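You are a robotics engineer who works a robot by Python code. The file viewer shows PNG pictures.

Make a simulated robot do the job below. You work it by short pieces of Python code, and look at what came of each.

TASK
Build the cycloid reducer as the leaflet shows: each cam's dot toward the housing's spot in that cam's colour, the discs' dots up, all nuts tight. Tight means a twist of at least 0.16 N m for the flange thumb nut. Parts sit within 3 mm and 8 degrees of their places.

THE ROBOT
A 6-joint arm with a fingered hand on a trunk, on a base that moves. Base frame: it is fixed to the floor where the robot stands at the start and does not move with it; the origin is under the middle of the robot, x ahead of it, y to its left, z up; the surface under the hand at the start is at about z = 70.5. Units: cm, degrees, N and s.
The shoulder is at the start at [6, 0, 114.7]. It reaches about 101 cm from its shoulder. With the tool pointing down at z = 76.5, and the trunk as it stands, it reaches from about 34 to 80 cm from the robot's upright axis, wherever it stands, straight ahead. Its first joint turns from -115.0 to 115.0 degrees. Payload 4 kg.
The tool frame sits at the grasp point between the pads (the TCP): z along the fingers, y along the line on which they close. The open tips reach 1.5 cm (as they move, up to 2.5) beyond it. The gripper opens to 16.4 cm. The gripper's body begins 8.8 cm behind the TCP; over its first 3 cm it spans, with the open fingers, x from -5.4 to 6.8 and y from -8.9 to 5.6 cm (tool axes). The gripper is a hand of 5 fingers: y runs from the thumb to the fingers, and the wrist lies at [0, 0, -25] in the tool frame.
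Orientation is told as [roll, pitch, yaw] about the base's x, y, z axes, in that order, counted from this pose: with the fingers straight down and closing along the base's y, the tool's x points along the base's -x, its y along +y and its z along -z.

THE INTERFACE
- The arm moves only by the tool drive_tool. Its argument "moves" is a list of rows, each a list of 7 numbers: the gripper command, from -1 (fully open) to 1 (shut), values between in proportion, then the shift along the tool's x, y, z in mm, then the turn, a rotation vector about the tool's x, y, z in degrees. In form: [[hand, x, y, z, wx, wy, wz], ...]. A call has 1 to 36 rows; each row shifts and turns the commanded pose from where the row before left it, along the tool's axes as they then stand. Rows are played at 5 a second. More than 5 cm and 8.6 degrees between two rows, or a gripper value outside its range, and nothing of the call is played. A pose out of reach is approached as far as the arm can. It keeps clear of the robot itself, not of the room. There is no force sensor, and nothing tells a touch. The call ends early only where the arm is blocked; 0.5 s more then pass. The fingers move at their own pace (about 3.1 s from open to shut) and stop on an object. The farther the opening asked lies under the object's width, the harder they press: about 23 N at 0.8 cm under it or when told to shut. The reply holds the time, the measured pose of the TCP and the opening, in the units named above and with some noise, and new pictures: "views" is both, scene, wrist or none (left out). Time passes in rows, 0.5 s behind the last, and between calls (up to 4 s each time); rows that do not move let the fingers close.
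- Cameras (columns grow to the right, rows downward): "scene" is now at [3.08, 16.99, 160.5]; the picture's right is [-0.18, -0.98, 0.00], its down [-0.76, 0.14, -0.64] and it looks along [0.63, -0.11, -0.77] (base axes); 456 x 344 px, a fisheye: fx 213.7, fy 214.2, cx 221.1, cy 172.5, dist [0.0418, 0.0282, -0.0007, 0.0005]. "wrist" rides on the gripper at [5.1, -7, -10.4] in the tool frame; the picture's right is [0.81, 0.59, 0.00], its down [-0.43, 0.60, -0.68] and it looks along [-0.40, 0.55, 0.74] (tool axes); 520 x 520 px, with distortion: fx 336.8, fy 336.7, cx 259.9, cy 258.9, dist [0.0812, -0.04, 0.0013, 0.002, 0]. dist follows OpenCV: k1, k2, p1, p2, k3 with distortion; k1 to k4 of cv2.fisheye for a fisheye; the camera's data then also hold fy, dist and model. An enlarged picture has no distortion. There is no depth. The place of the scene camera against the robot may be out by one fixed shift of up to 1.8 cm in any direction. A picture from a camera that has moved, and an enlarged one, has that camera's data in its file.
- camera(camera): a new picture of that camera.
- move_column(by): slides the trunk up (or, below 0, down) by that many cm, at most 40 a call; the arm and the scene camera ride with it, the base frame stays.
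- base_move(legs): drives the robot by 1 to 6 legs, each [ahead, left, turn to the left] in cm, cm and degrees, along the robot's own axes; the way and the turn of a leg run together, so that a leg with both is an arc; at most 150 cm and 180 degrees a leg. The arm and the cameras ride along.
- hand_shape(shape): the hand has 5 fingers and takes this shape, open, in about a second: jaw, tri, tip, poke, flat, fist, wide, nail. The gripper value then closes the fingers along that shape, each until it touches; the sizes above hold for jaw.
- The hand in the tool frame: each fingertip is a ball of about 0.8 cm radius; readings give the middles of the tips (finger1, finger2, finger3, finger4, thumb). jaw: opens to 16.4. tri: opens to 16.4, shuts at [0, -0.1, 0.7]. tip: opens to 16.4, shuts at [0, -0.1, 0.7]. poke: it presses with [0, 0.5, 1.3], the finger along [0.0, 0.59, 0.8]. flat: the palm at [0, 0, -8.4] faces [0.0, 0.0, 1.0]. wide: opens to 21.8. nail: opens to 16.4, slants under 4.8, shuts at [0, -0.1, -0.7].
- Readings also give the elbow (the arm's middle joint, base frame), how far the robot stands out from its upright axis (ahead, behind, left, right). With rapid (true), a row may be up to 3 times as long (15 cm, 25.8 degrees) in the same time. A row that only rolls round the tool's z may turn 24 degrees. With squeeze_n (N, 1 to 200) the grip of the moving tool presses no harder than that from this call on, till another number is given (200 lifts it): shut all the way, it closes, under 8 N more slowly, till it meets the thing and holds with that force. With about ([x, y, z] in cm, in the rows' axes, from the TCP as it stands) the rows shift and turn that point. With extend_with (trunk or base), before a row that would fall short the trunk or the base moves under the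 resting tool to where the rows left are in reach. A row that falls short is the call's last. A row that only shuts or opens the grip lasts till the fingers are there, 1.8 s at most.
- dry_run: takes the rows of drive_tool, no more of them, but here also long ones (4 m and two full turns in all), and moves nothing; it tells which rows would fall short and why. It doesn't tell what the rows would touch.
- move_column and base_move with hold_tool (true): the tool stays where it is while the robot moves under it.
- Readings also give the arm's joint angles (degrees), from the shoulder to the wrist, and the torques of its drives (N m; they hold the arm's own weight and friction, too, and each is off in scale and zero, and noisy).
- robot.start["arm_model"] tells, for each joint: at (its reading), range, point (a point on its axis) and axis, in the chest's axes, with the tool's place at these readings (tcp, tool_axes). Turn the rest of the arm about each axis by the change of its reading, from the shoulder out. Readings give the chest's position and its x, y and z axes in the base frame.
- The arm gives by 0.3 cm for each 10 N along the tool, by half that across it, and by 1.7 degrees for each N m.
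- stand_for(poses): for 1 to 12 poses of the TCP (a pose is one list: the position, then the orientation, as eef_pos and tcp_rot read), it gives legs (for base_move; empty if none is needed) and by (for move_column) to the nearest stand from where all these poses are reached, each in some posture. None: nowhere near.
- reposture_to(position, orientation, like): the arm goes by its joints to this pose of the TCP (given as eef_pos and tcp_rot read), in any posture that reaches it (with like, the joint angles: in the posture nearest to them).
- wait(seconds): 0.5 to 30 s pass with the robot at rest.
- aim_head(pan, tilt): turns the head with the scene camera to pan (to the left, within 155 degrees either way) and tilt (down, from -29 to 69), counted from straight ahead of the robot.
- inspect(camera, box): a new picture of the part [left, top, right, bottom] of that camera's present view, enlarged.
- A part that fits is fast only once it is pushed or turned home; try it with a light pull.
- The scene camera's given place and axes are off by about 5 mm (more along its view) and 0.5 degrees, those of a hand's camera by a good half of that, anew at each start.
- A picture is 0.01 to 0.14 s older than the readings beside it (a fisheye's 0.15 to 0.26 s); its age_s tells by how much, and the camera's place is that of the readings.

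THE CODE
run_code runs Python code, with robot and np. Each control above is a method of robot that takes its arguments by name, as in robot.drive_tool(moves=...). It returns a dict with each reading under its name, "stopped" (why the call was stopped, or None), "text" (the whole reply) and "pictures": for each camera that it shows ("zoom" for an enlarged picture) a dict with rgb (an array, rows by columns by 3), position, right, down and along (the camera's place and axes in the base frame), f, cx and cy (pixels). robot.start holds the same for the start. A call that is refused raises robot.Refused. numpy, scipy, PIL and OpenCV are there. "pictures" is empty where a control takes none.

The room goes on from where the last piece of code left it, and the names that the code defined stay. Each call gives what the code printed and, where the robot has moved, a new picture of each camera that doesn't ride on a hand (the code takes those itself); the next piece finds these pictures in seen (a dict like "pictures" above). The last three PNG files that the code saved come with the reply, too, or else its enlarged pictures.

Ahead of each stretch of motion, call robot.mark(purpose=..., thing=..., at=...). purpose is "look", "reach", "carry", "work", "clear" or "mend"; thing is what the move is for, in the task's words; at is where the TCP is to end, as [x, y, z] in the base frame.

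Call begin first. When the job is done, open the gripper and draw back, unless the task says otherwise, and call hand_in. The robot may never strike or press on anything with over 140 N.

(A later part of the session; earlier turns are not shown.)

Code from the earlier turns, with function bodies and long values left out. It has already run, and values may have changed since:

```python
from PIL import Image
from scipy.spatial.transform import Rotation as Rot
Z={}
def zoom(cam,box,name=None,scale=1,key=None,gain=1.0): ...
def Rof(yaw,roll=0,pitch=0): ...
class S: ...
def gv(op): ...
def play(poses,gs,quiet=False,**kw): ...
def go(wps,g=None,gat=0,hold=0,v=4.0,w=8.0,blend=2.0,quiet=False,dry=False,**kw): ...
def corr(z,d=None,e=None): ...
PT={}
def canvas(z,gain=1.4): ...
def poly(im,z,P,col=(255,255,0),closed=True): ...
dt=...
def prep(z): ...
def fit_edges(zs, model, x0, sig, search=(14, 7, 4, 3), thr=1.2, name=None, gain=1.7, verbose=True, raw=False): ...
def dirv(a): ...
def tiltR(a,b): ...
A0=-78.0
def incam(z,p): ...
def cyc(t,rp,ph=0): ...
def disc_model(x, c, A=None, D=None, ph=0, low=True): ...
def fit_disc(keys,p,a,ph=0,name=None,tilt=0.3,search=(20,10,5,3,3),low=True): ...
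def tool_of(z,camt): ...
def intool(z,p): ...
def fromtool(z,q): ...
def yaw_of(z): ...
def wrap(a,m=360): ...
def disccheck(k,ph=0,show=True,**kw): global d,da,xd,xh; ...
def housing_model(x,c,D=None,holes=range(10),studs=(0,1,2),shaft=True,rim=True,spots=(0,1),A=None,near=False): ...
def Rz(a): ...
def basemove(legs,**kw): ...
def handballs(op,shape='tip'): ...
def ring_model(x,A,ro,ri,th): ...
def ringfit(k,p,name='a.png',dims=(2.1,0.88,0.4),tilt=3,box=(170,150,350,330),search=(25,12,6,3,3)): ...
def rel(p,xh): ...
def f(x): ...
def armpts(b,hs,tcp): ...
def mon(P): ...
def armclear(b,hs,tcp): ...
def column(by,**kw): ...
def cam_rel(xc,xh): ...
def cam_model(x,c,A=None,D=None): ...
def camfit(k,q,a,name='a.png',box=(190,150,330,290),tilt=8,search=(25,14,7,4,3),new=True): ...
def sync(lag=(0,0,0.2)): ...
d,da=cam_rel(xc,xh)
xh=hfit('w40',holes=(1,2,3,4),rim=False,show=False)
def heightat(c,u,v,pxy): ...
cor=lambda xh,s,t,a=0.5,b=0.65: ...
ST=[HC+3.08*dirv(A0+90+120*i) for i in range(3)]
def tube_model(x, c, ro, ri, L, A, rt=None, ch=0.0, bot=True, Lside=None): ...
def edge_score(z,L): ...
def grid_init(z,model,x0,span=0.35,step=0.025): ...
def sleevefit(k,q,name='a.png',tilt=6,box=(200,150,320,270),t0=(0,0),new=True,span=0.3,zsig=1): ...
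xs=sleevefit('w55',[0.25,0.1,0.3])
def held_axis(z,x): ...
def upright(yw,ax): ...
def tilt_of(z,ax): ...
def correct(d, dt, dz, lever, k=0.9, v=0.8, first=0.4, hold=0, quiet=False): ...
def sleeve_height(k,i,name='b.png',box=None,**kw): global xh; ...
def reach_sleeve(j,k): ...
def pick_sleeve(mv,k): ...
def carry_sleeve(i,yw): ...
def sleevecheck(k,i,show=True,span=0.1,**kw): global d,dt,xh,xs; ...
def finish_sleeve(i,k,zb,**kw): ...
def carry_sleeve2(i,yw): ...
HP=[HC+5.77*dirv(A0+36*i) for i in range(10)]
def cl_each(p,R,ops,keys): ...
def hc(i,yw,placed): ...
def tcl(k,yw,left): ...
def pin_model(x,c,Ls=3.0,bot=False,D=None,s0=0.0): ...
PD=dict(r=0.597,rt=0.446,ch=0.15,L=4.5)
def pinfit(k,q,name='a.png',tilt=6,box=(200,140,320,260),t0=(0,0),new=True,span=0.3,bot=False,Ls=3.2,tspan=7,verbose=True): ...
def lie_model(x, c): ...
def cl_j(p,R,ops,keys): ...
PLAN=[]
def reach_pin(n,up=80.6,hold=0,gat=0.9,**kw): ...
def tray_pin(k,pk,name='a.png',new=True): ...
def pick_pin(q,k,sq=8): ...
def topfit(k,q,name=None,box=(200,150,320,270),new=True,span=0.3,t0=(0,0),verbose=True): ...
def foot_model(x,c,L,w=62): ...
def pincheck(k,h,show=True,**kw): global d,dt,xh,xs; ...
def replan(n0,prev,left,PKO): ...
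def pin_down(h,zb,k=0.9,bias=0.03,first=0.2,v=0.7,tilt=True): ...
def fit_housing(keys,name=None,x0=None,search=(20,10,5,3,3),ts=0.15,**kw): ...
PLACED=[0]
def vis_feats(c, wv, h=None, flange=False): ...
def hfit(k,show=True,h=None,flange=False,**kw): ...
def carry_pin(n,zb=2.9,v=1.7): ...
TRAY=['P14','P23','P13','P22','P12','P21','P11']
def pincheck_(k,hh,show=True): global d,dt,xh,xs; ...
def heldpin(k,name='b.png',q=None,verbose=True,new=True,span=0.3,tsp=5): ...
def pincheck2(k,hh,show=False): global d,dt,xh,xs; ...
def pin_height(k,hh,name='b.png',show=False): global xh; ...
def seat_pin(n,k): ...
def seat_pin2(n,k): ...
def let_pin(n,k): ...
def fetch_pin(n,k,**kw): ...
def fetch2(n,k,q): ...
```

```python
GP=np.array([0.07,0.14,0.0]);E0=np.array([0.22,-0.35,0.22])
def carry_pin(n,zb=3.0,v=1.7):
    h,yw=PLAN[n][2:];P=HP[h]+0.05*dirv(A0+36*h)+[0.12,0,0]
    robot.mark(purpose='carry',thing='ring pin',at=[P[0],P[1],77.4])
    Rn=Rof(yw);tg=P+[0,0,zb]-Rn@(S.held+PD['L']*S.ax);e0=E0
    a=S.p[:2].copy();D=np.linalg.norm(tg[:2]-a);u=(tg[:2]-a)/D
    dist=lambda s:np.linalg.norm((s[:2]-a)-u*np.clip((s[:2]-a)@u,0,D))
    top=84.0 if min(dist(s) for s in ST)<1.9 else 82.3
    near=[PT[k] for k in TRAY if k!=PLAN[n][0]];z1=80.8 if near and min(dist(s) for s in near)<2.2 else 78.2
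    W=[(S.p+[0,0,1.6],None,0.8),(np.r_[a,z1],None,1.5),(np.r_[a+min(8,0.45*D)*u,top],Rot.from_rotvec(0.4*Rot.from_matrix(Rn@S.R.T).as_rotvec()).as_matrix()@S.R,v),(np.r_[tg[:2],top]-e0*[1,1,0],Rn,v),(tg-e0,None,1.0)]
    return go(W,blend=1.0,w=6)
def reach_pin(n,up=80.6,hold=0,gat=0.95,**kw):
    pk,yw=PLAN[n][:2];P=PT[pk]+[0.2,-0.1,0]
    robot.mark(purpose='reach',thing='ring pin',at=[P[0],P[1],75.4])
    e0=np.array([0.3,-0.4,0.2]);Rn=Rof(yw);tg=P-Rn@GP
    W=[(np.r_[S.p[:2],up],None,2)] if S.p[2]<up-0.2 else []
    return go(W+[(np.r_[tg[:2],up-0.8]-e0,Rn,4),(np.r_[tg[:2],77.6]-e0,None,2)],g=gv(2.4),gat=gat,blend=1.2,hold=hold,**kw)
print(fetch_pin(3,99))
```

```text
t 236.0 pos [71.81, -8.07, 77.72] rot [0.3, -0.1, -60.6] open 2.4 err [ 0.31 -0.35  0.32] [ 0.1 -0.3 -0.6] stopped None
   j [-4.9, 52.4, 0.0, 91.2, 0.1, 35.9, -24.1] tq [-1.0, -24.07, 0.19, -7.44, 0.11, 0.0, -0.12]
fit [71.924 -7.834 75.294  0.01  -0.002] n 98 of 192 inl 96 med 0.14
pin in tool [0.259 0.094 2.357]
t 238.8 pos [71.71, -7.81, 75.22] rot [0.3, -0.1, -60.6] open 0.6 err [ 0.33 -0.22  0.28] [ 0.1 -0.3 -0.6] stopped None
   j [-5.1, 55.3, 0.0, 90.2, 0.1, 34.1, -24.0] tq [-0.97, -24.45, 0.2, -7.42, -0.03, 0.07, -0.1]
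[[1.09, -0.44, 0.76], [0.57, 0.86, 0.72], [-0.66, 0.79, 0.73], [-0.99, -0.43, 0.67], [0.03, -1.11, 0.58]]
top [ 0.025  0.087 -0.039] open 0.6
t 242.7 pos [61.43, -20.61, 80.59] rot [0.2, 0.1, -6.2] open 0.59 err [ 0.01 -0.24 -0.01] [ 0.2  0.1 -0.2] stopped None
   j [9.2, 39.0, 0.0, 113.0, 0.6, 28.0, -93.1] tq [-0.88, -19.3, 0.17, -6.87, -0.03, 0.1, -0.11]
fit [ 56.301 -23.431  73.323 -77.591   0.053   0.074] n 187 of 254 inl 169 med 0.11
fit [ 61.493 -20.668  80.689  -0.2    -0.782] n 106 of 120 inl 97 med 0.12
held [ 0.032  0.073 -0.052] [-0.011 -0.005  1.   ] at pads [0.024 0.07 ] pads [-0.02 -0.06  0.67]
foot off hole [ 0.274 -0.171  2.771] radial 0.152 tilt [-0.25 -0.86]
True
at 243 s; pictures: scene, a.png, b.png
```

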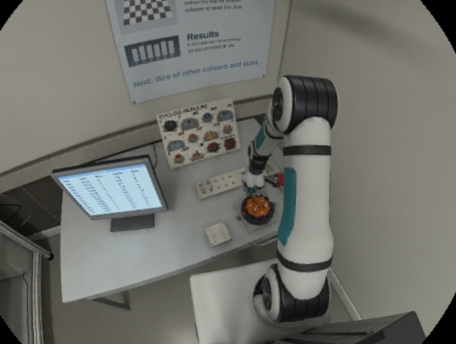

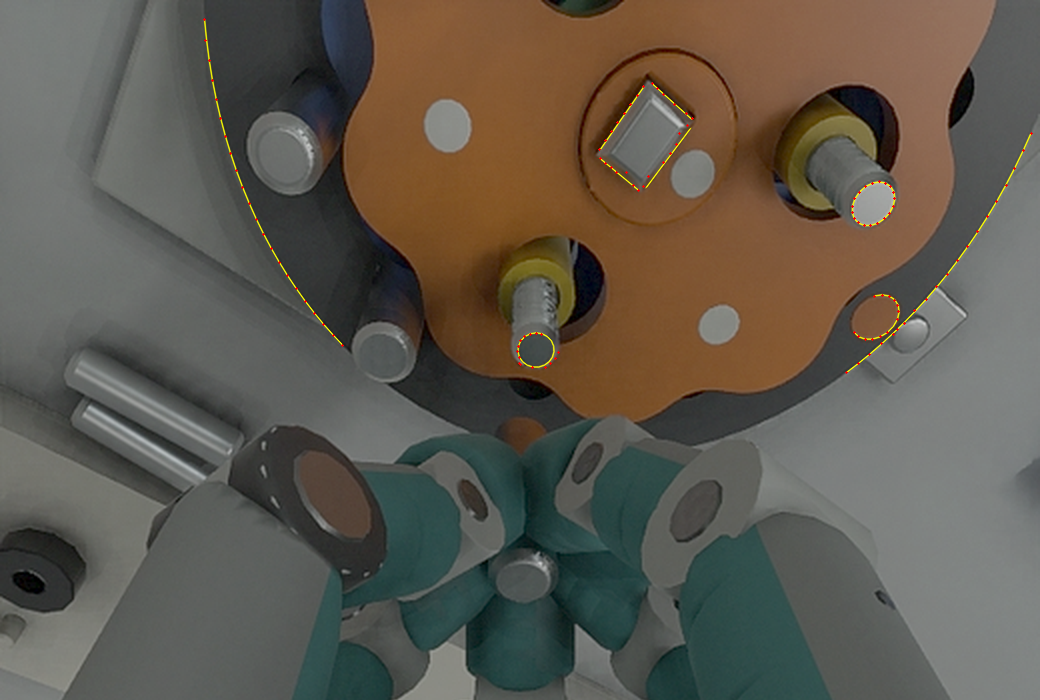

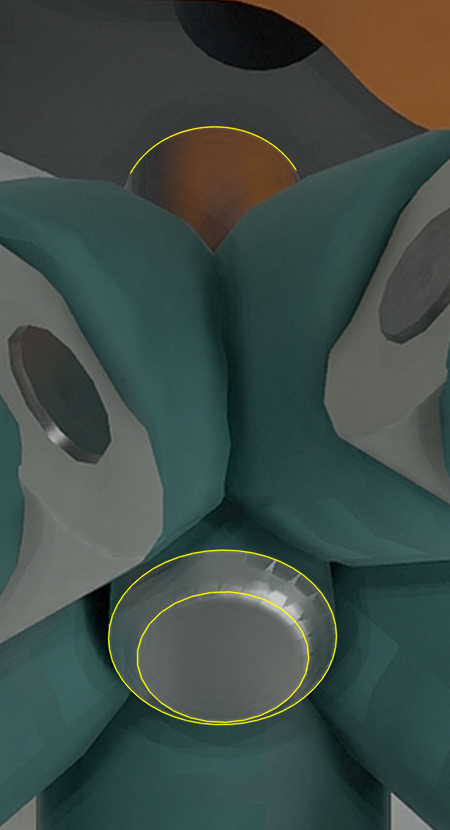

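```python
print(hfit('w100',show=False,h=3,flange=False))
_vf=vis_feats
def vis_feats2(c,wv,h=None,flange=False):
    return [P for P in _vf(c,wv,h,flange) if np.linalg.norm(P[:,:2],axis=1).max()>1.5]
vis_feats=vis_feats2
pincheck_('w100',3,show=True)
z=Z['w100_t'];im=canvas(corr(z),1.5);a=xh[3]
q=[xh[:3]+0.5*s*dirv(a)+0.65*t*dirv(a+90)+[0,0,2.67] for s,t in((1,1),(-1,1),(-1,-1),(1,-1),(1,1))]
poly(im,corr(z),np.array(q),(255,255,0),False);Image.fromarray(im).save('b.png')
```

```text
fit [ 56.302 -23.431  73.324 -77.598   0.051   0.071] n 180 of 254 inl 163 med 0.11
[ 56.302 -23.431  73.324 -77.598   0.051   0.071]
fit [ 56.306 -23.425  73.319 -77.569   0.062   0.058] n 126 of 190 inl 116 med 0.1
fit [ 61.495 -20.665  80.686  -0.224  -0.775] n 102 of 120 inl 92 med 0.12
held [ 0.03   0.076 -0.049] [-0.011 -0.005  1.   ] at pads [0.023 0.072] pads [-0.02 -0.06  0.67]
foot off hole [ 0.274 -0.178  2.769] radial 0.148 tilt [-0.29 -0.83]
at 243 s; pictures: a.png, b.png
```

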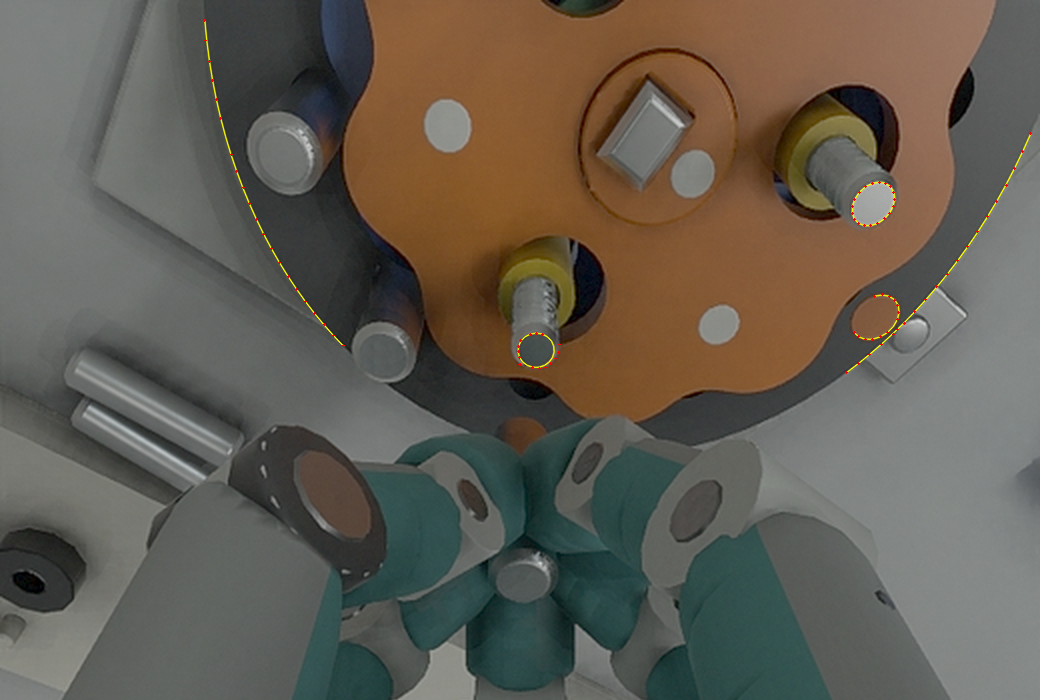

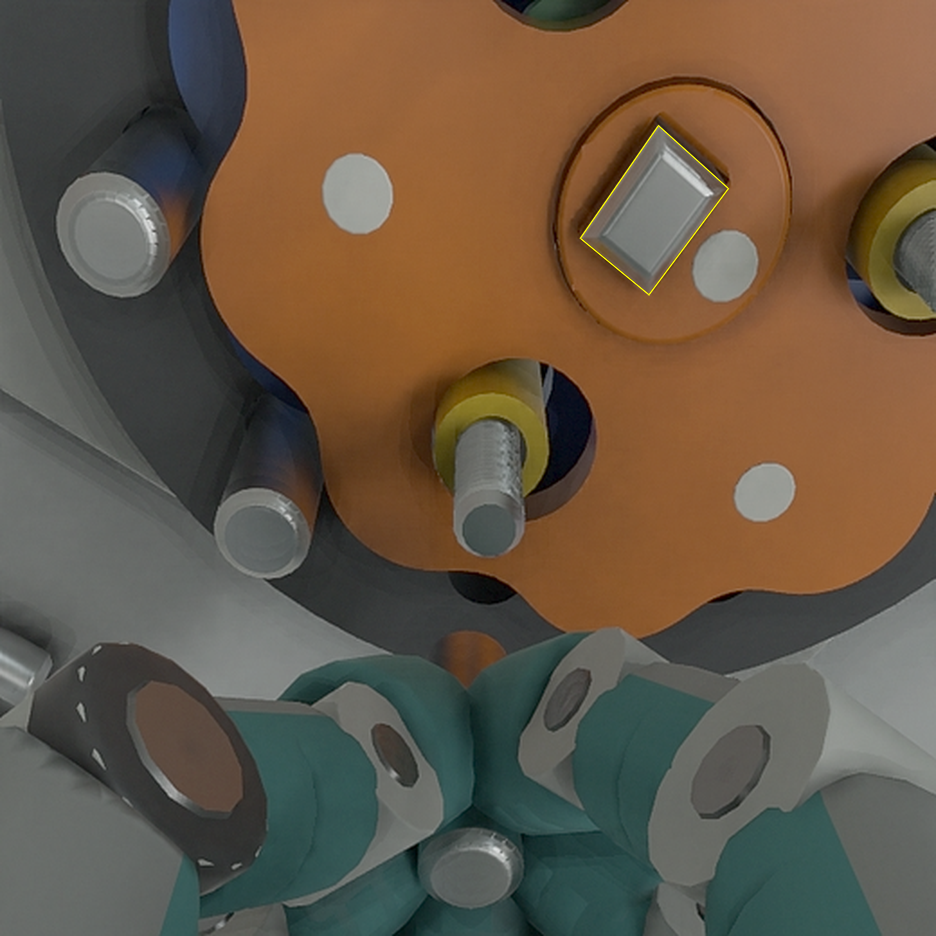

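```python
vis_feats=_vf
print(seat_pin(3,101))
```

```text
t 243.7 pos [61.53, -20.49, 78.36] rot [0.2, 0.5, -6.1] open 0.57 err [ 0.25 -0.28  0.18] [-0.  -0.4 -0.1] stopped None
   j [9.0, 42.3, 0.0, 111.7, 0.6, 26.6, -92.9] tq [-0.99, -20.9, 0.19, -6.07, 0.01, -0.03, -0.1]
fit [ 56.451 -23.363  73.316 -77.96   -0.059   0.003] n 133 of 192 inl 125 med 0.13
top moved [ 0.01  0.   -0.  ] foot off hole [0.191 0.01  0.527] radial 0.171 tilt [-0.25 -0.21]
t 244.8 pos [61.4, -20.52, 77.33] rot [0.2, 0.5, -6.1] open 0.57 err [ 0.29 -0.3   0.1 ] [-0.  -0.4 -0.1] stopped None
   j [9.1, 43.6, 0.0, 111.6, 0.6, 25.3, -93.0] tq [-0.68, -20.13, 0.2, -5.97, 0.04, -0.01, -0.13]
fit [ 56.387 -23.249  73.254 -77.83    0.101   0.013] n 125 of 180 inl 117 med 0.11
top moved [ 0.01  0.   -0.  ] foot off hole [ 0.03  -0.005 -0.484] radial 0.024 tilt [-0.22 -0.24]
t 245.9 pos [61.39, -20.52, 77.34] rot [0.2, 0.5, -6.1] open 2.24 err [ 0.28 -0.3   0.09] [-0.  -0.4 -0.1] stopped None
   j [9.1, 43.6, 0.0, 111.6, 0.6, 25.4, -93.0] tq [-1.12, -20.37, 0.14, -6.1, -0.01, 0.06, -0.09]
fit [ 56.435 -23.232  73.312 -77.82    0.097   0.016] n 122 of 180 inl 118 med 0.12
pin top [-0.012  0.024  3.359]
True
at 246 s; pictures: scene, a.png, b.png
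```

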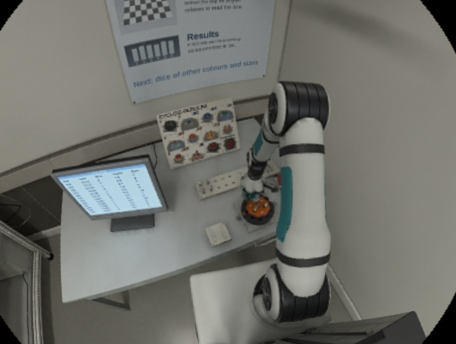

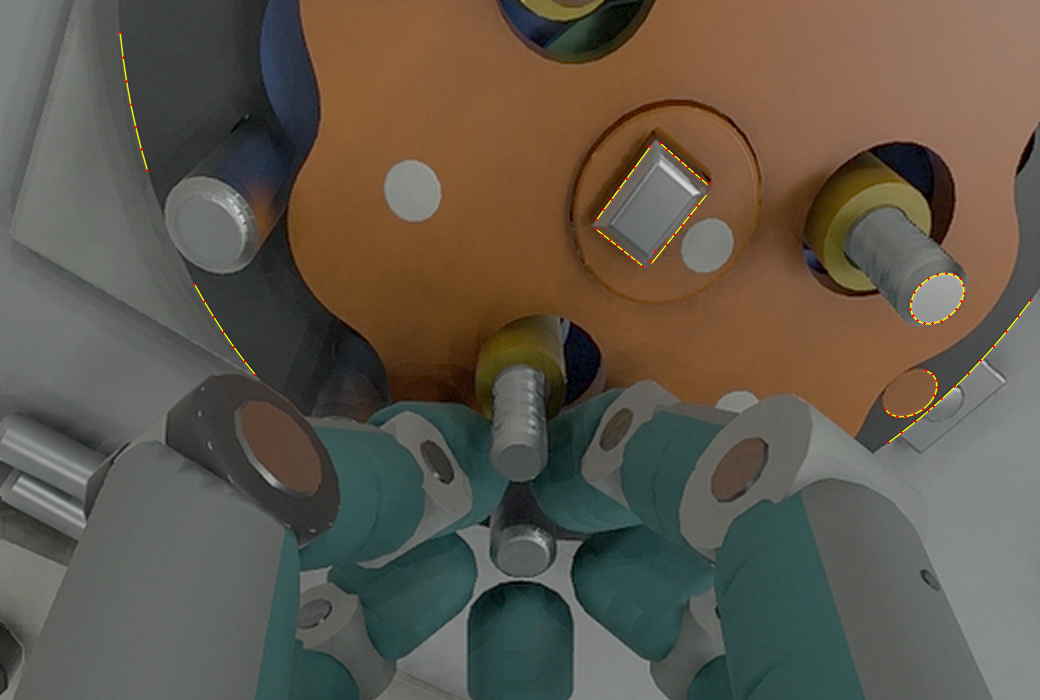

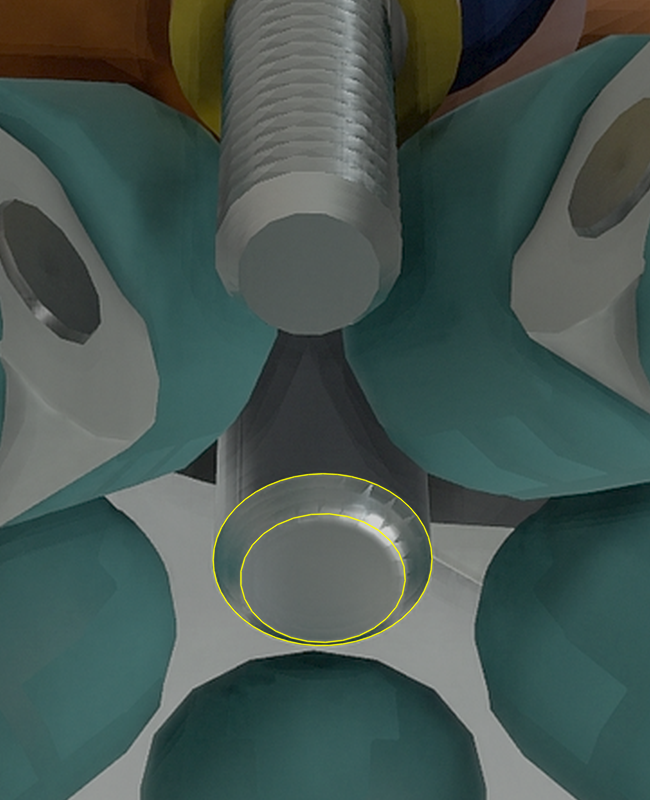

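```python
GP=np.array([0.07,0.12,-0.05]);E0=np.array([0.25,-0.3,0.15])
print(fetch_pin(4,102))
```

```text
t 248.3 pos [75.48, -3.16, 77.66] rot [-0.1, -0.3, 17.5] open 2.47 err [ 0.34 -0.26  0.26] [-0.  -0.3 -0.5] stopped None
   j [-9.1, 57.6, 0.0, 80.5, 0.1, 41.5, -98.1] tq [-0.78, -25.94, 0.38, -7.99, 0.08, -0.07, -0.14]
fit [75.268 -2.925 75.291 -0.005 -0.012] n 109 of 192 inl 95 med 0.17
pin in tool [0.265 0.37  2.315]
t 251.3 pos [75.1, -3.11, 75.05] rot [0.0, -0.4, 17.5] open 0.85 err [ 0.2  -0.37  0.12] [ 0.1 -0.4 -0.5] stopped None
   j [-9.0, 60.2, 0.0, 79.8, 0.2, 39.6, -98.1] tq [-0.3, -26.16, 0.27, -9.04, -0.13, -0.19, -0.13]
[[0.87, -0.29, 0.59], [0.57, 0.8, 0.64], [-0.71, 0.86, 0.56], [-1.13, -0.44, 0.56], [-0.01, -0.97, 0.46]]
top [-0.107  0.065 -0.289] open 0.85
t 256.1 pos [55.38, -17.88, 80.88] rot [0.1, -0.2, 20.6] open 0.88 err [ 0.2  -0.29  0.21] [ 0.2 -0.2 -0.4] stopped None
   j [6.7, 33.0, 0.0, 125.2, 0.9, 21.6, -117.6] tq [-1.28, -17.77, 0.19, -5.35, -0.07, -0.06, -0.06]
fit [ 56.241 -23.447  73.306 -77.985   0.013  -0.077] n 228 of 272 inl 216 med 0.15
fit [ 55.364 -17.837  81.122   1.15    0.68 ] n 106 of 120 inl 101 med 0.16
held [-0.126  0.125 -0.239] [0.012 0.021 1.   ] at pads [-0.116  0.143] pads [-0.08 -0.01  0.56]
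foot off hole [0.274 0.059 3.217] radial 0.001 tilt [1.14 0.76]
True
at 256 s; pictures: scene, a.png, b.png
```

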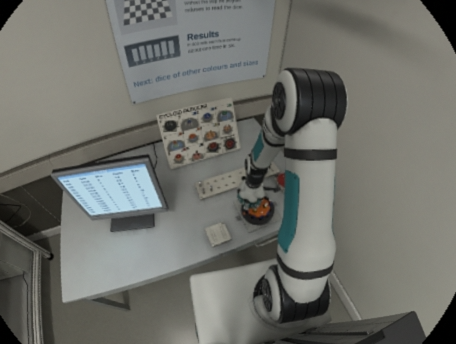

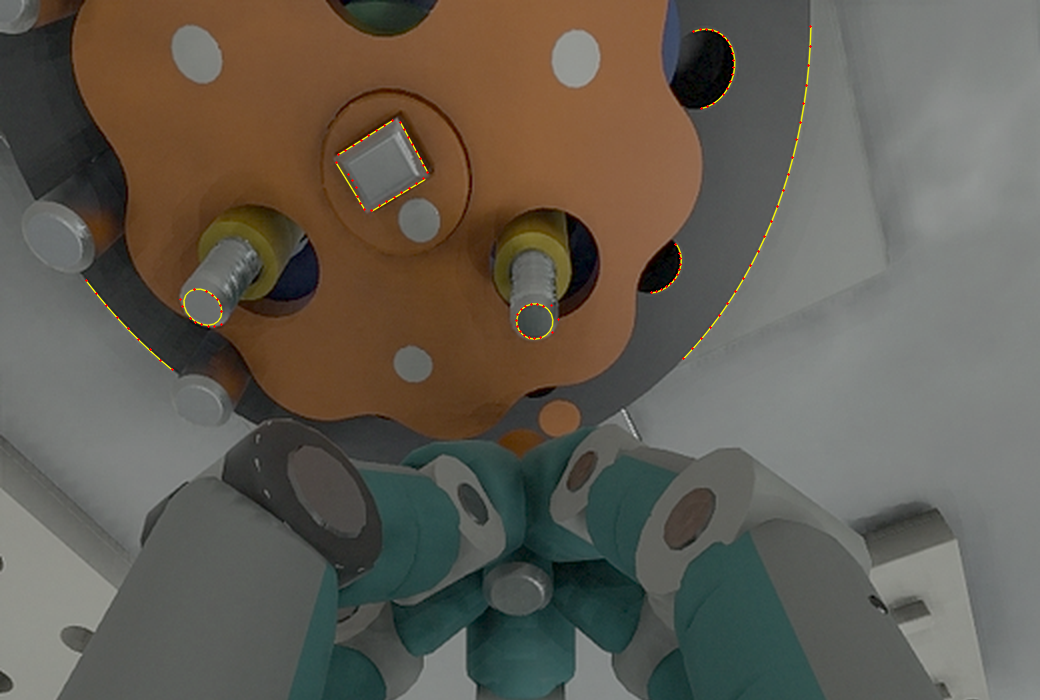

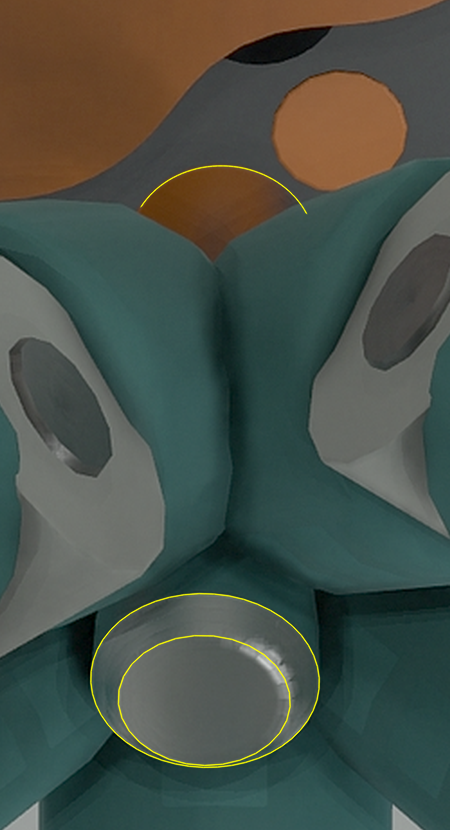

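```python
print(seat_pin(4,103))
```

```text
t 257.5 pos [55.03, -17.69, 78.03] rot [-1.2, -0.6, 20.6] open 0.88 err [ 0.16 -0.18  0.22] [ 0.2 -0.2 -0.4] stopped None
   j [5.9, 37.2, 0.0, 125.2, -2.8, 16.6, -113.3] tq [-1.57, -18.1, 0.27, -4.71, -0.09, -0.1, -0.08]
fit [ 56.349 -23.346  73.329 -77.993   0.034   0.063] n 172 of 218 inl 167 med 0.15
top moved [0. 0. 0.] foot off hole [0.    0.083 0.261] radial 0.081 tilt [-0.06 -0.02]
t 258.4 pos [54.95, -17.8, 77.23] rot [-1.2, -0.5, 20.5] open 0.87 err [ 0.08 -0.21  0.1 ] [ 0.2 -0.1 -0.5] stopped None
   j [6.1, 38.3, 0.0, 124.7, -2.8, 15.9, -113.4] tq [-1.01, -18.03, 0.45, -5.26, -0.03, -0.1, -0.07]
fit [ 56.41  -23.458  73.21  -77.939   0.014  -0.096] n 171 of 212 inl 164 med 0.13
top moved [-0.   -0.01  0.  ] foot off hole [ 0.029 -0.027 -0.395] radial -0.032 tilt [-0.12 -0.09]
t 259.8 pos [54.93, -17.82, 77.25] rot [-1.2, -0.5, 20.5] open 1.82 err [ 0.06 -0.23  0.1 ] [ 0.2 -0.1 -0.5] stopped None
   j [6.1, 38.3, 0.0, 124.8, -2.9, 15.9, -113.4] tq [-1.22, -17.86, 0.14, -4.69, 0.01, 0.07, -0.09]
fit [ 56.402 -23.458  73.224 -77.94    0.002  -0.093] n 163 of 212 inl 158 med 0.13
pin top [-0.017  0.079  3.342]
True
at 260 s; pictures: scene, a.png, b.png
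```

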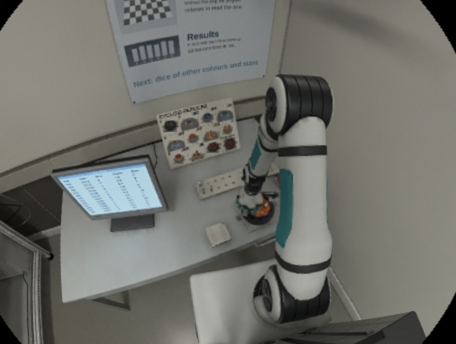

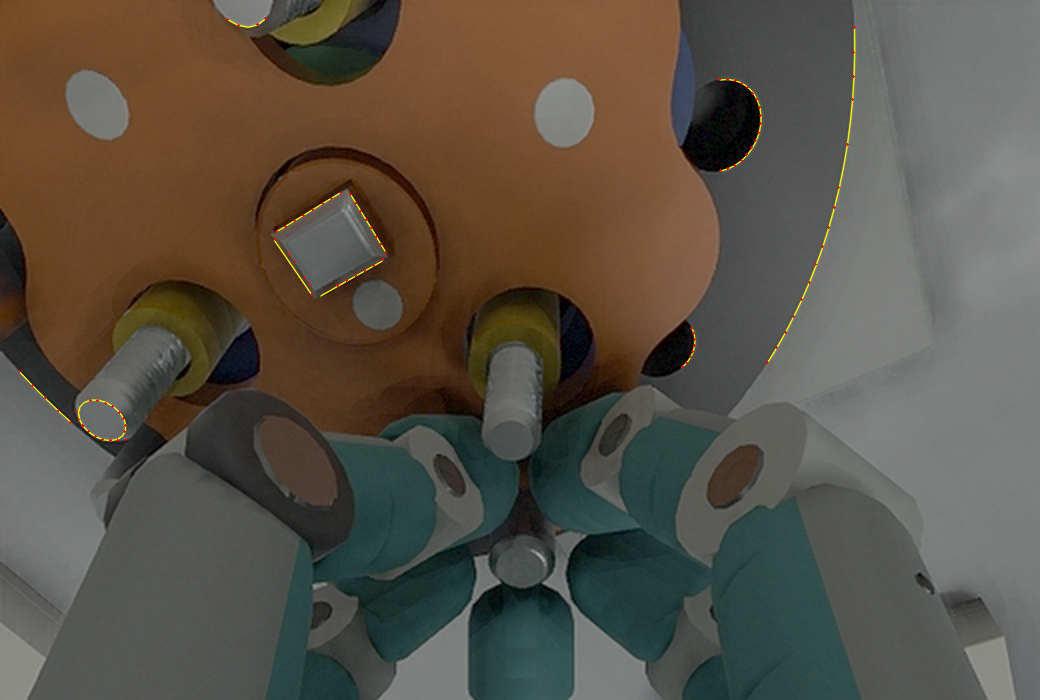

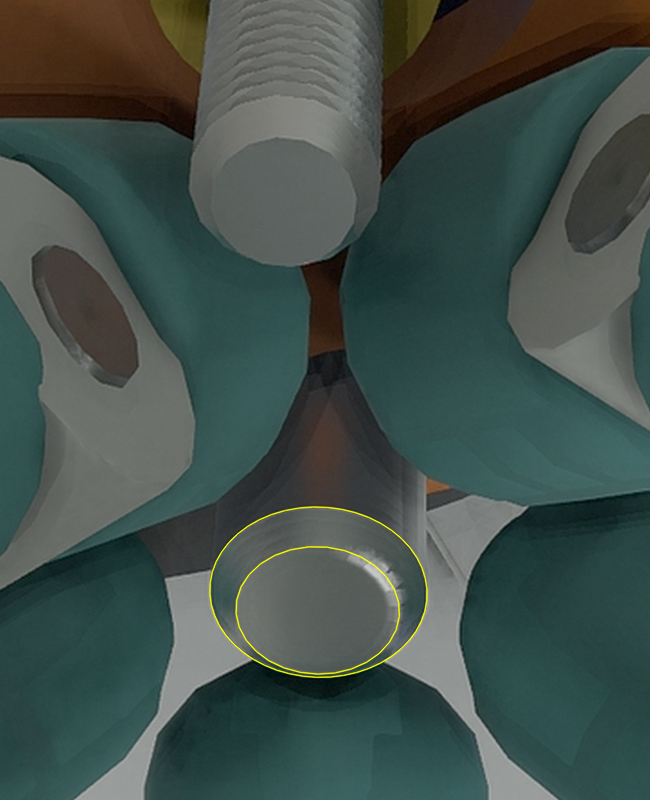

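```python
GP=np.array([0.05,0.12,0.0]);E0=np.array([0.3,-0.28,0.2])
print(fetch_pin(5,104))
```

```text
t 262.2 pos [71.03, -4.06, 77.66] rot [0.1, -0.2, 12.0] open 2.45 err [ 0.22 -0.23  0.26] [ 0.1 -0.2  0. ] stopped None
   j [-8.8, 52.3, 0.0, 91.5, 0.5, 35.9, -93.1] tq [-1.57, -24.11, 0.12, -7.39, 0.06, -0.05, -0.14]
fit [70.912 -3.727 75.305  0.004  0.006] n 116 of 192 inl 110 med 0.09
pin in tool [0.197 0.318 2.396]
t 265.0 pos [71.08, -4.03, 75.31] rot [0.1, -0.2, 12.1] open 0.93 err [ 0.43 -0.34  0.41] [ 0.1 -0.2  0.1] stopped None
   j [-8.8, 55.2, 0.0, 90.5, 0.5, 33.9, -93.1] tq [-0.79, -24.49, 0.35, -7.59, -0.01, -0.03, -0.1]
[[1.11, -0.44, 0.64], [0.79, 0.84, 0.67], [-0.58, 0.7, 0.67], [-0.91, -0.39, 0.58], [-0.03, -1.06, 0.66]]
top [ 0.126 -0.074 -0.337] open 0.93
odd grip
fit [70.905 -4.241 75.657  0.021  2.639] n 29 of 80 inl 23 med 0.39
False
at 265 s; pictures: scene, b.png
```

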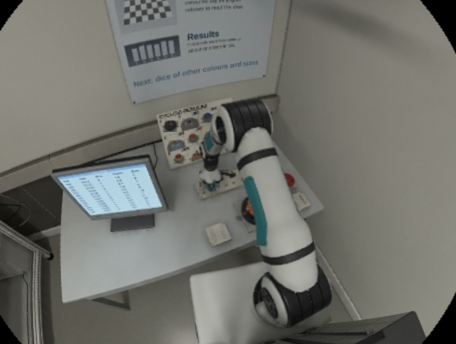

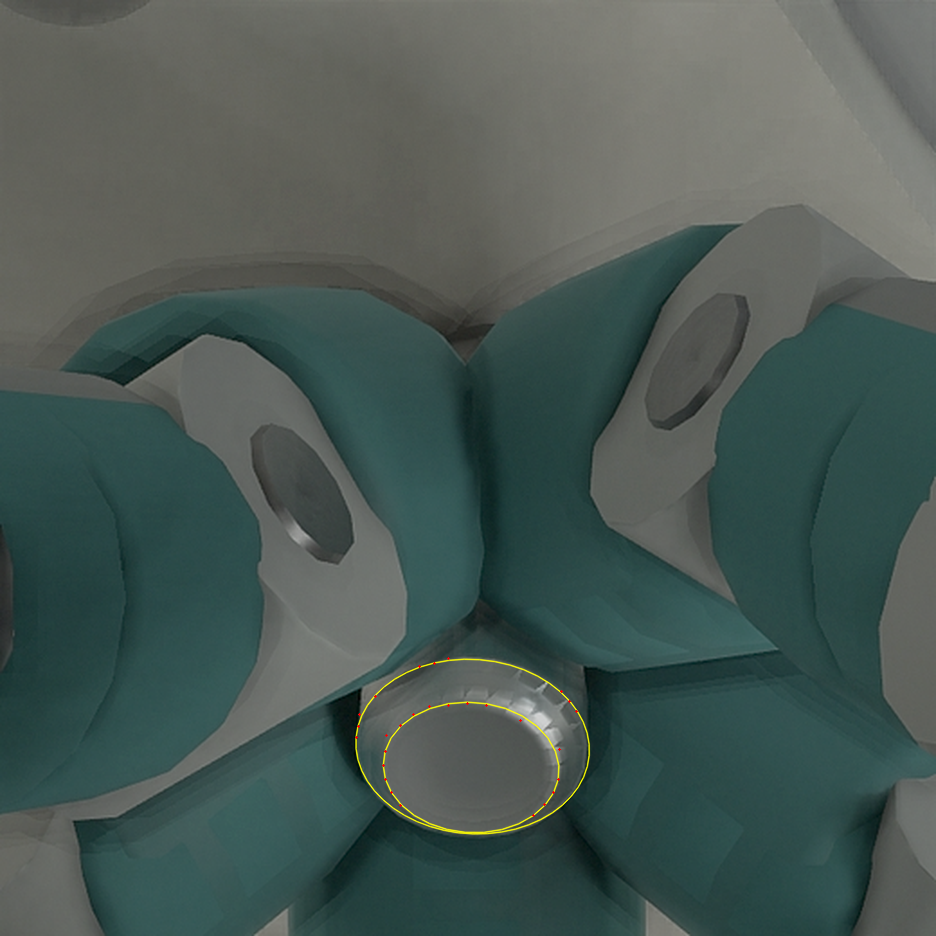

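```python
def topfit(k,q,name=None,box=(200,150,320,270),new=True,span=0.3,t0=(0,0),verbose=True):
    z=prep(zoom('wrist',box,None,1.8,key=k) if new else Z[k]);p=fromtool(z,q);zt=dict(z);zt['teal']=np.zeros_like(z['teal'])
    m=lambda x,c:pin_model(x,c)[:2]
    x=grid_init(zt,m,list(p)+list(t0),span,0.02)
    x=fit_edges(zt,m,x,[.05,.05,.05,.1,.1],search=(4,3,3),thr=0.6,name=name,gain=1.5,verbose=verbose)
    return intool(z,x[:3])
def fetch3(n,k):
    S.held=np.array([0.05,0.1,-0.13]);S.ax=np.array([0,0,1.])
    r=carry_pin(n);TRAY.remove(PLAN[n][0])
    if r['opening']<0.4:print('LOST');return False
    pincheck_('w%dc'%k,PLAN[n][2]);return True
def fetch2(n,k,q):
    pick_pin(q,None,sq=20);t=topfit('w%db'%k,[0.05,0.1,-0.12],verbose=False,span=0.3);print('top',t,'open',S.last['opening'])
    if not(np.linalg.norm(t-[0.05,0.1,-0.12])<0.35 and 0.45<S.last['opening']<1.1):print('odd grip');topfit('w%db'%k,[0.08,0.08,-0.12],name='b.png');return False
    return fetch3(n,k)
print(topfit('w104b',[0.05,0.1,-0.12],new=False))
print(fetch3(5,104))
```

```text
fit [70.92  -4.195 75.605  0.02   0.011] n 64 of 80 inl 49 med 0.55
[ 0.111 -0.043 -0.297]
t 269.0 pos [58.8, -18.18, 80.88] rot [0.0, -0.3, 23.3] open 0.94 err [ 0.13 -0.19  0.26] [ 0.1 -0.3 -0.7] stopped None
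   j [6.5, 35.9, 0.0, 119.0, 0.6, 25.0, -120.1] tq [-1.52, -18.18, 0.36, -6.5, -0.08, -0.04, -0.05]
fit [ 56.311 -23.305  73.31  -77.823  -0.019   0.041] n 183 of 248 inl 167 med 0.12
fit [ 58.71  -18.146  81.124   2.191   0.535] n 108 of 120 inl 102 med 0.12
held [ 0.072  0.036 -0.212] [0.    0.038 0.999] at pads [0.072 0.067] pads [ 0.06 -0.01  0.61]
foot off hole [0.023 0.055 3.221] radial 0.06 tilt [2.21 0.49]
True
at 269 s; pictures: scene, a.png, b.png
```

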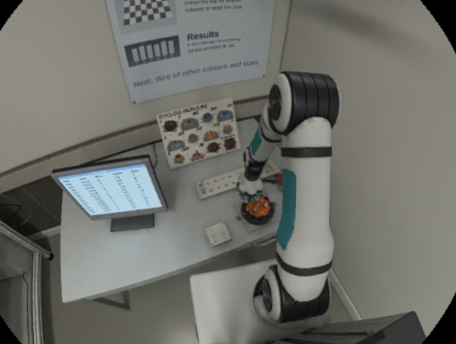

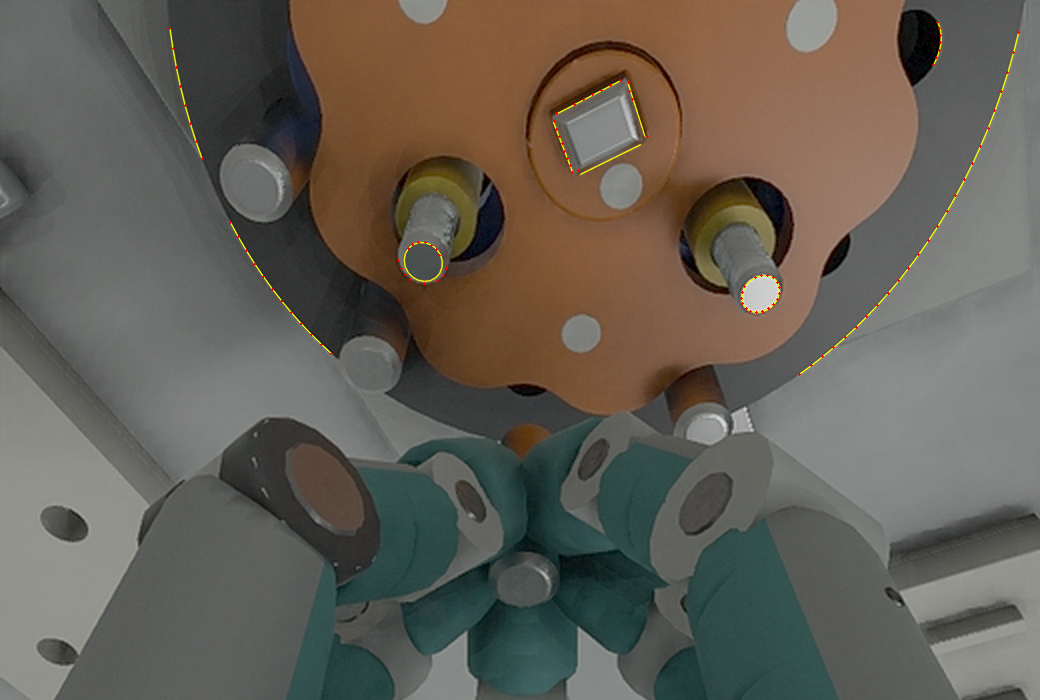

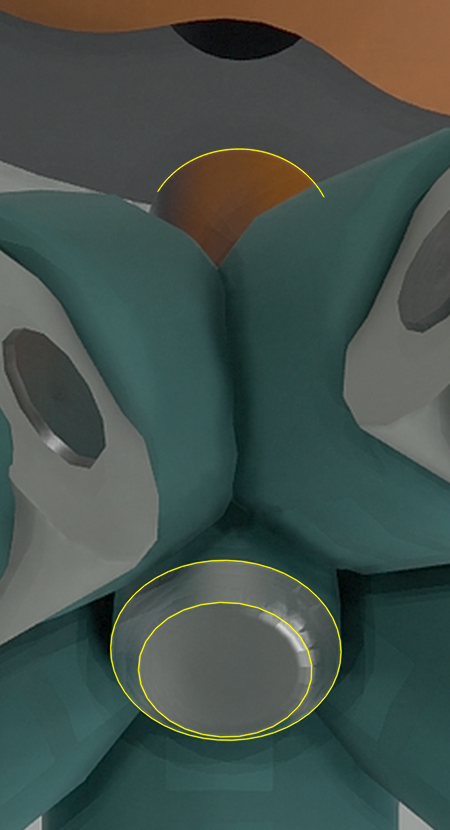

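```python
print(seat_pin(5,105))
```

```text
t 270.4 pos [58.85, -18.0, 78.01] rot [-2.2, 0.0, 23.9] open 0.94 err [ 0.22 -0.17  0.26] [ 0.2 -0.4 -0.1] stopped None
   j [5.4, 39.8, 0.0, 118.3, -5.1, 20.8, -114.0] tq [-1.46, -19.58, 0.4, -5.65, -0.07, -0.1, -0.06]
fit [ 56.335 -23.384  73.34  -77.963  -0.078  -0.001] n 139 of 180 inl 125 med 0.14
top moved [-0. -0. -0.] foot off hole [ 0.17  -0.119  0.383] radial -0.039 tilt [ 0.04 -0.24]
t 271.5 pos [58.68, -18.02, 77.19] rot [-2.2, 0.0, 23.9] open 0.94 err [ 0.2  -0.29  0.24] [ 0.2 -0.4 -0.1] stopped None
   j [5.3, 41.0, 0.0, 118.2, -5.3, 19.8, -113.7] tq [-0.96, -19.47, 0.18, -5.36, 0.0, -0.03, -0.14]
fit [ 56.296 -23.448  73.244 -77.984  -0.033   0.059] n 110 of 138 inl 106 med 0.11
top moved [ 0. -0. -0.] foot off hole [ 0.028 -0.029 -0.487] radial -0.015 tilt [ 0.03 -0.26]
t 273.0 pos [58.67, -18.04, 77.21] rot [-2.2, 0.0, 23.9] open 1.92 err [ 0.19 -0.31  0.24] [ 0.2 -0.4 -0.1] stopped None
   j [5.3, 40.9, 0.0, 118.2, -5.4, 19.8, -113.6] tq [-1.23, -19.22, 0.09, -5.64, -0.03, 0.0, -0.06]
fit [ 56.291 -23.446  73.237 -78.004  -0.045   0.063] n 104 of 138 inl 99 med 0.11
pin top [-0.009  0.053  3.357]
True
at 273 s; pictures: scene, a.png, b.png
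```

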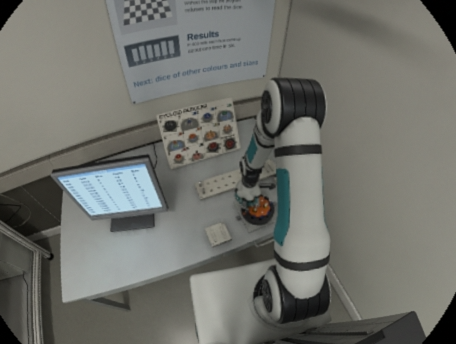

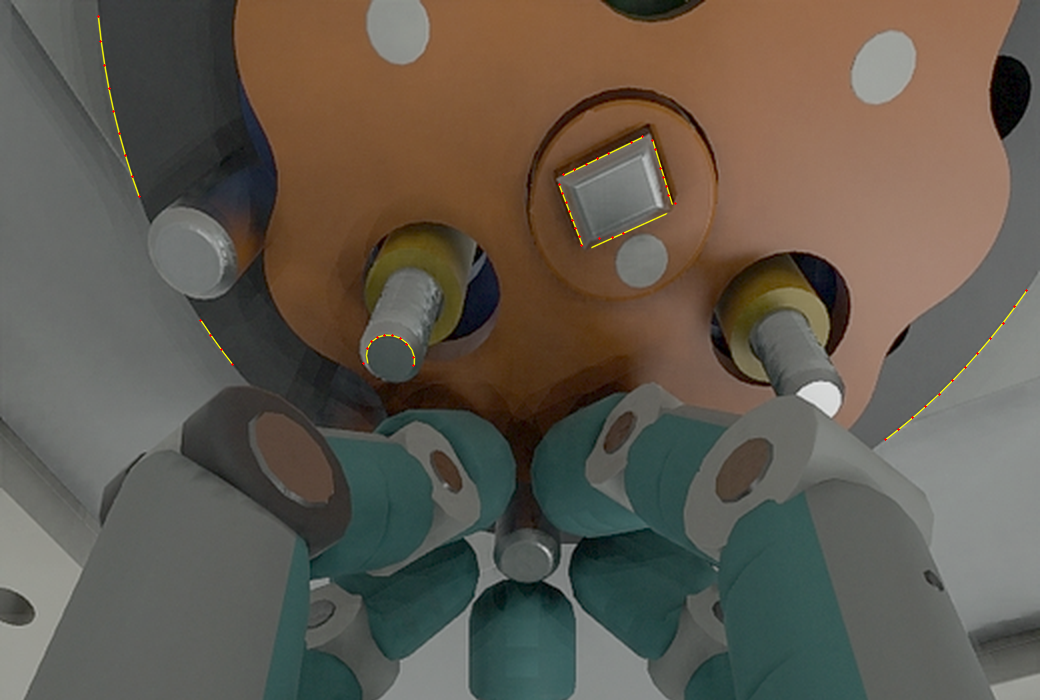

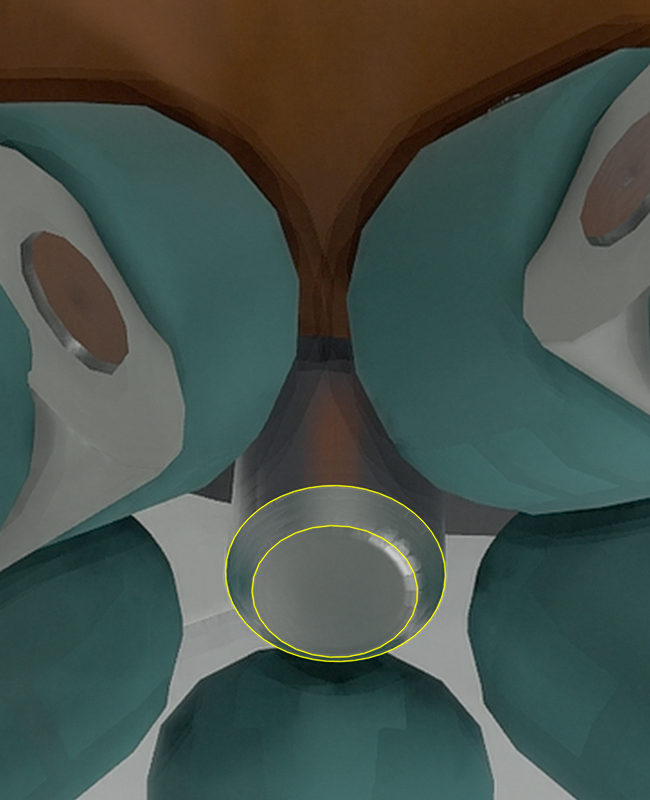

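```python
print(PLAN[6],TRAY)
print(fetch_pin(6,106))
```

```text
('P21', -48, 9, -102) ['P21', 'P11']
t 276.3 pos [74.56, 0.3, 77.68] rot [0.0, 0.1, -48.3] open 2.51 err [ 0.43 -0.63  0.28] [ 0.1  0.1 -0.3] stopped None
   j [-12.5, 57.1, 0.0, 81.1, 0.1, 41.6, -28.8] tq [-1.3, -25.82, 0.2, -8.17, 0.05, -0.02, -0.15]
fit [74.3    0.868 75.316  0.012  0.001] n 105 of 192 inl 99 med 0.1
pin in tool [0.568 0.317 2.429]
odd place
fit [74.3    0.868 75.316  0.012  0.001] n 105 of 192 inl 99 med 0.1
pin in tool [0.568 0.317 2.429]
False
at 276 s; pictures: scene, c.png
```

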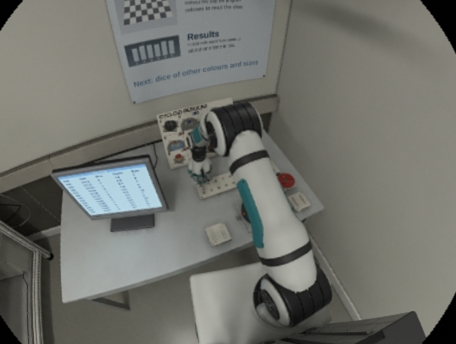

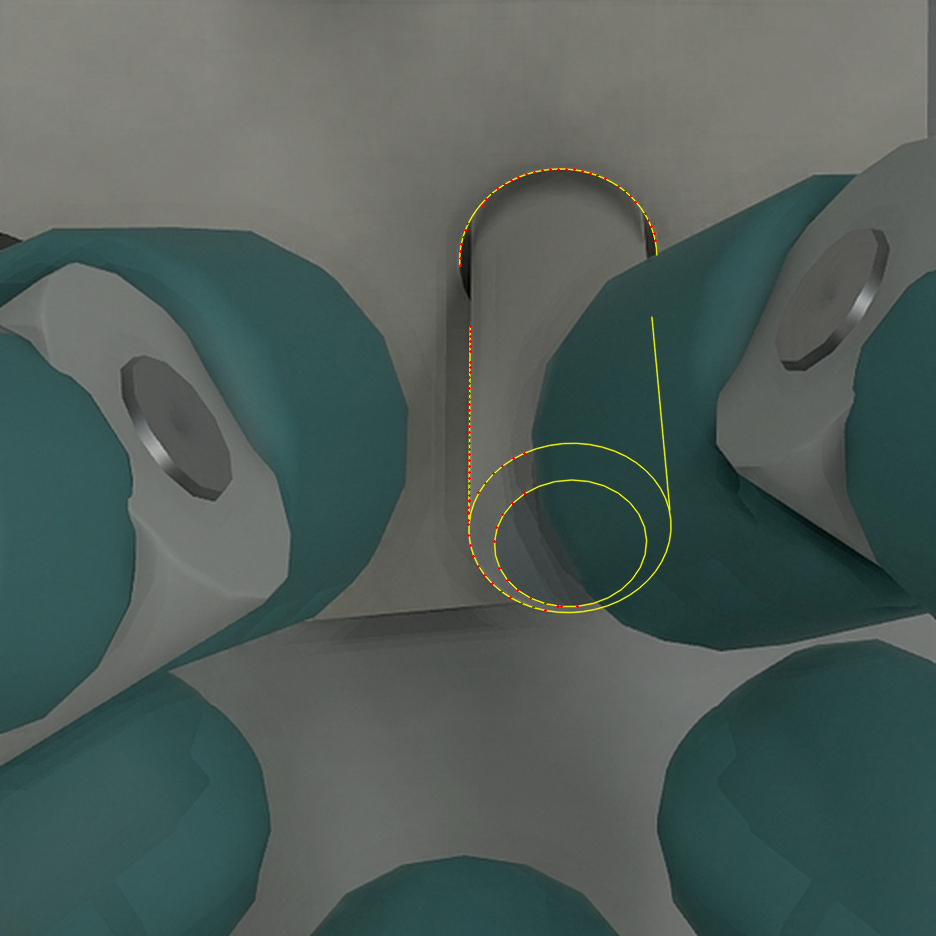

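```python
E0=np.array([0.25,-0.3,0.15])
print(fetch2(6,106,np.array([0.568,0.317,2.429])))
```

```text
t 279.2 pos [74.2, 1.03, 75.12] rot [0.1, 0.0, -48.2] open 0.57 err [ 0.25 -0.36  0.25] [ 0.1 -0.1 -0.2] stopped None
   j [-13.1, 60.0, 0.0, 80.2, 0.1, 39.6, -28.2] tq [-1.54, -25.49, 0.36, -7.81, 0.0, 0.04, -0.03]
[[0.91, -0.24, 0.66], [0.53, 0.85, 0.68], [-0.67, 0.99, 0.75], [-1.02, -0.43, 0.7], [0.01, -0.98, 0.62]]
top [-0.163  0.15  -0.11 ] open 0.57
t 286.4 pos [53.99, -28.74, 80.6] rot [0.1, 0.1, -102.0] open 0.65 err [ 0.2  -0.18 -0.07] [ 0.1 -0.1 -0. ] stopped None
   j [21.6, 34.3, 0.0, 122.9, 0.3, 22.4, -9.5] tq [-1.48, -17.81, 0.12, -5.76, 0.02, 0.07, -0.07]
fit [ 56.549 -23.467  73.23  -77.878  -0.033  -0.034] n 190 of 254 inl 177 med 0.1
fit [ 54.309 -29.013  80.765   0.788  -0.107] n 111 of 120 inl 108 med 0.09
held [-0.107  0.156 -0.166] [ 0.016 -0.003  1.   ] at pads [-0.095  0.154] pads [-0.02  0.04  0.66]
foot off hole [ 0.106 -0.209  2.934] radial 0.148 tilt [ 0.82 -0.07]
True
at 286 s; pictures: scene, a.png, b.png
```

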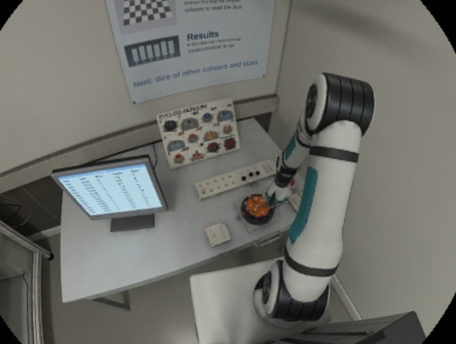

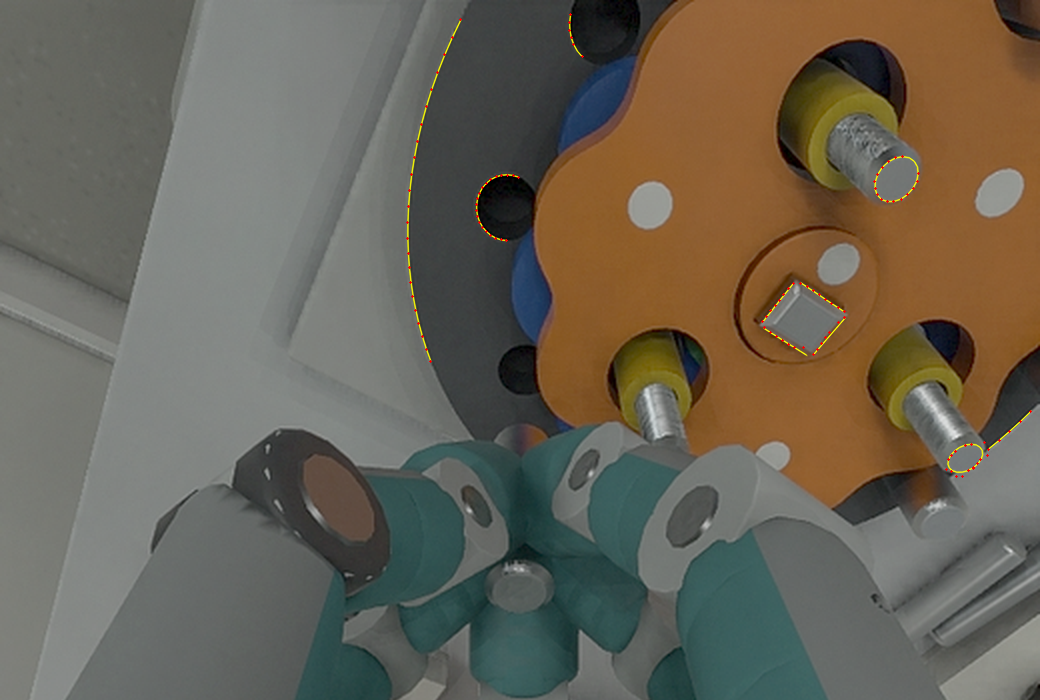

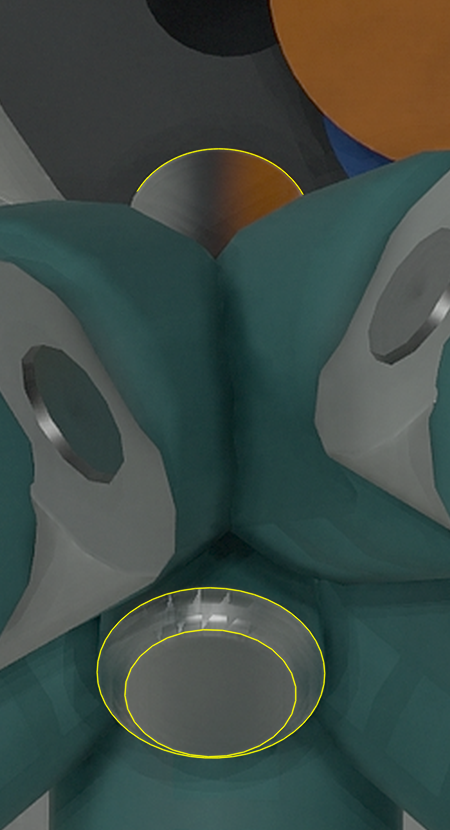

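```python
print(seat_pin(6,107))
```

```text
t 287.7 pos [53.82, -28.58, 78.29] rot [0.2, -0.5, -102.5] open 0.66 err [ 0.13 -0.23  0.2 ] [ 0.3 -0.2 -0.5] stopped None
   j [21.1, 37.7, 0.0, 122.4, -1.2, 19.6, -7.1] tq [-1.56, -18.38, 0.25, -5.13, -0.07, 0.03, -0.05]
fit [ 56.51  -23.45   73.509 -77.973   0.003  -0.026] n 170 of 234 inl 168 med 0.12
top moved [-0.    0.01 -0.  ] foot off hole [-0.059 -0.05   0.606] radial 0.069 tilt [0.33 0.07]
CHECK
False
at 288 s; pictures: scene, a.png
```

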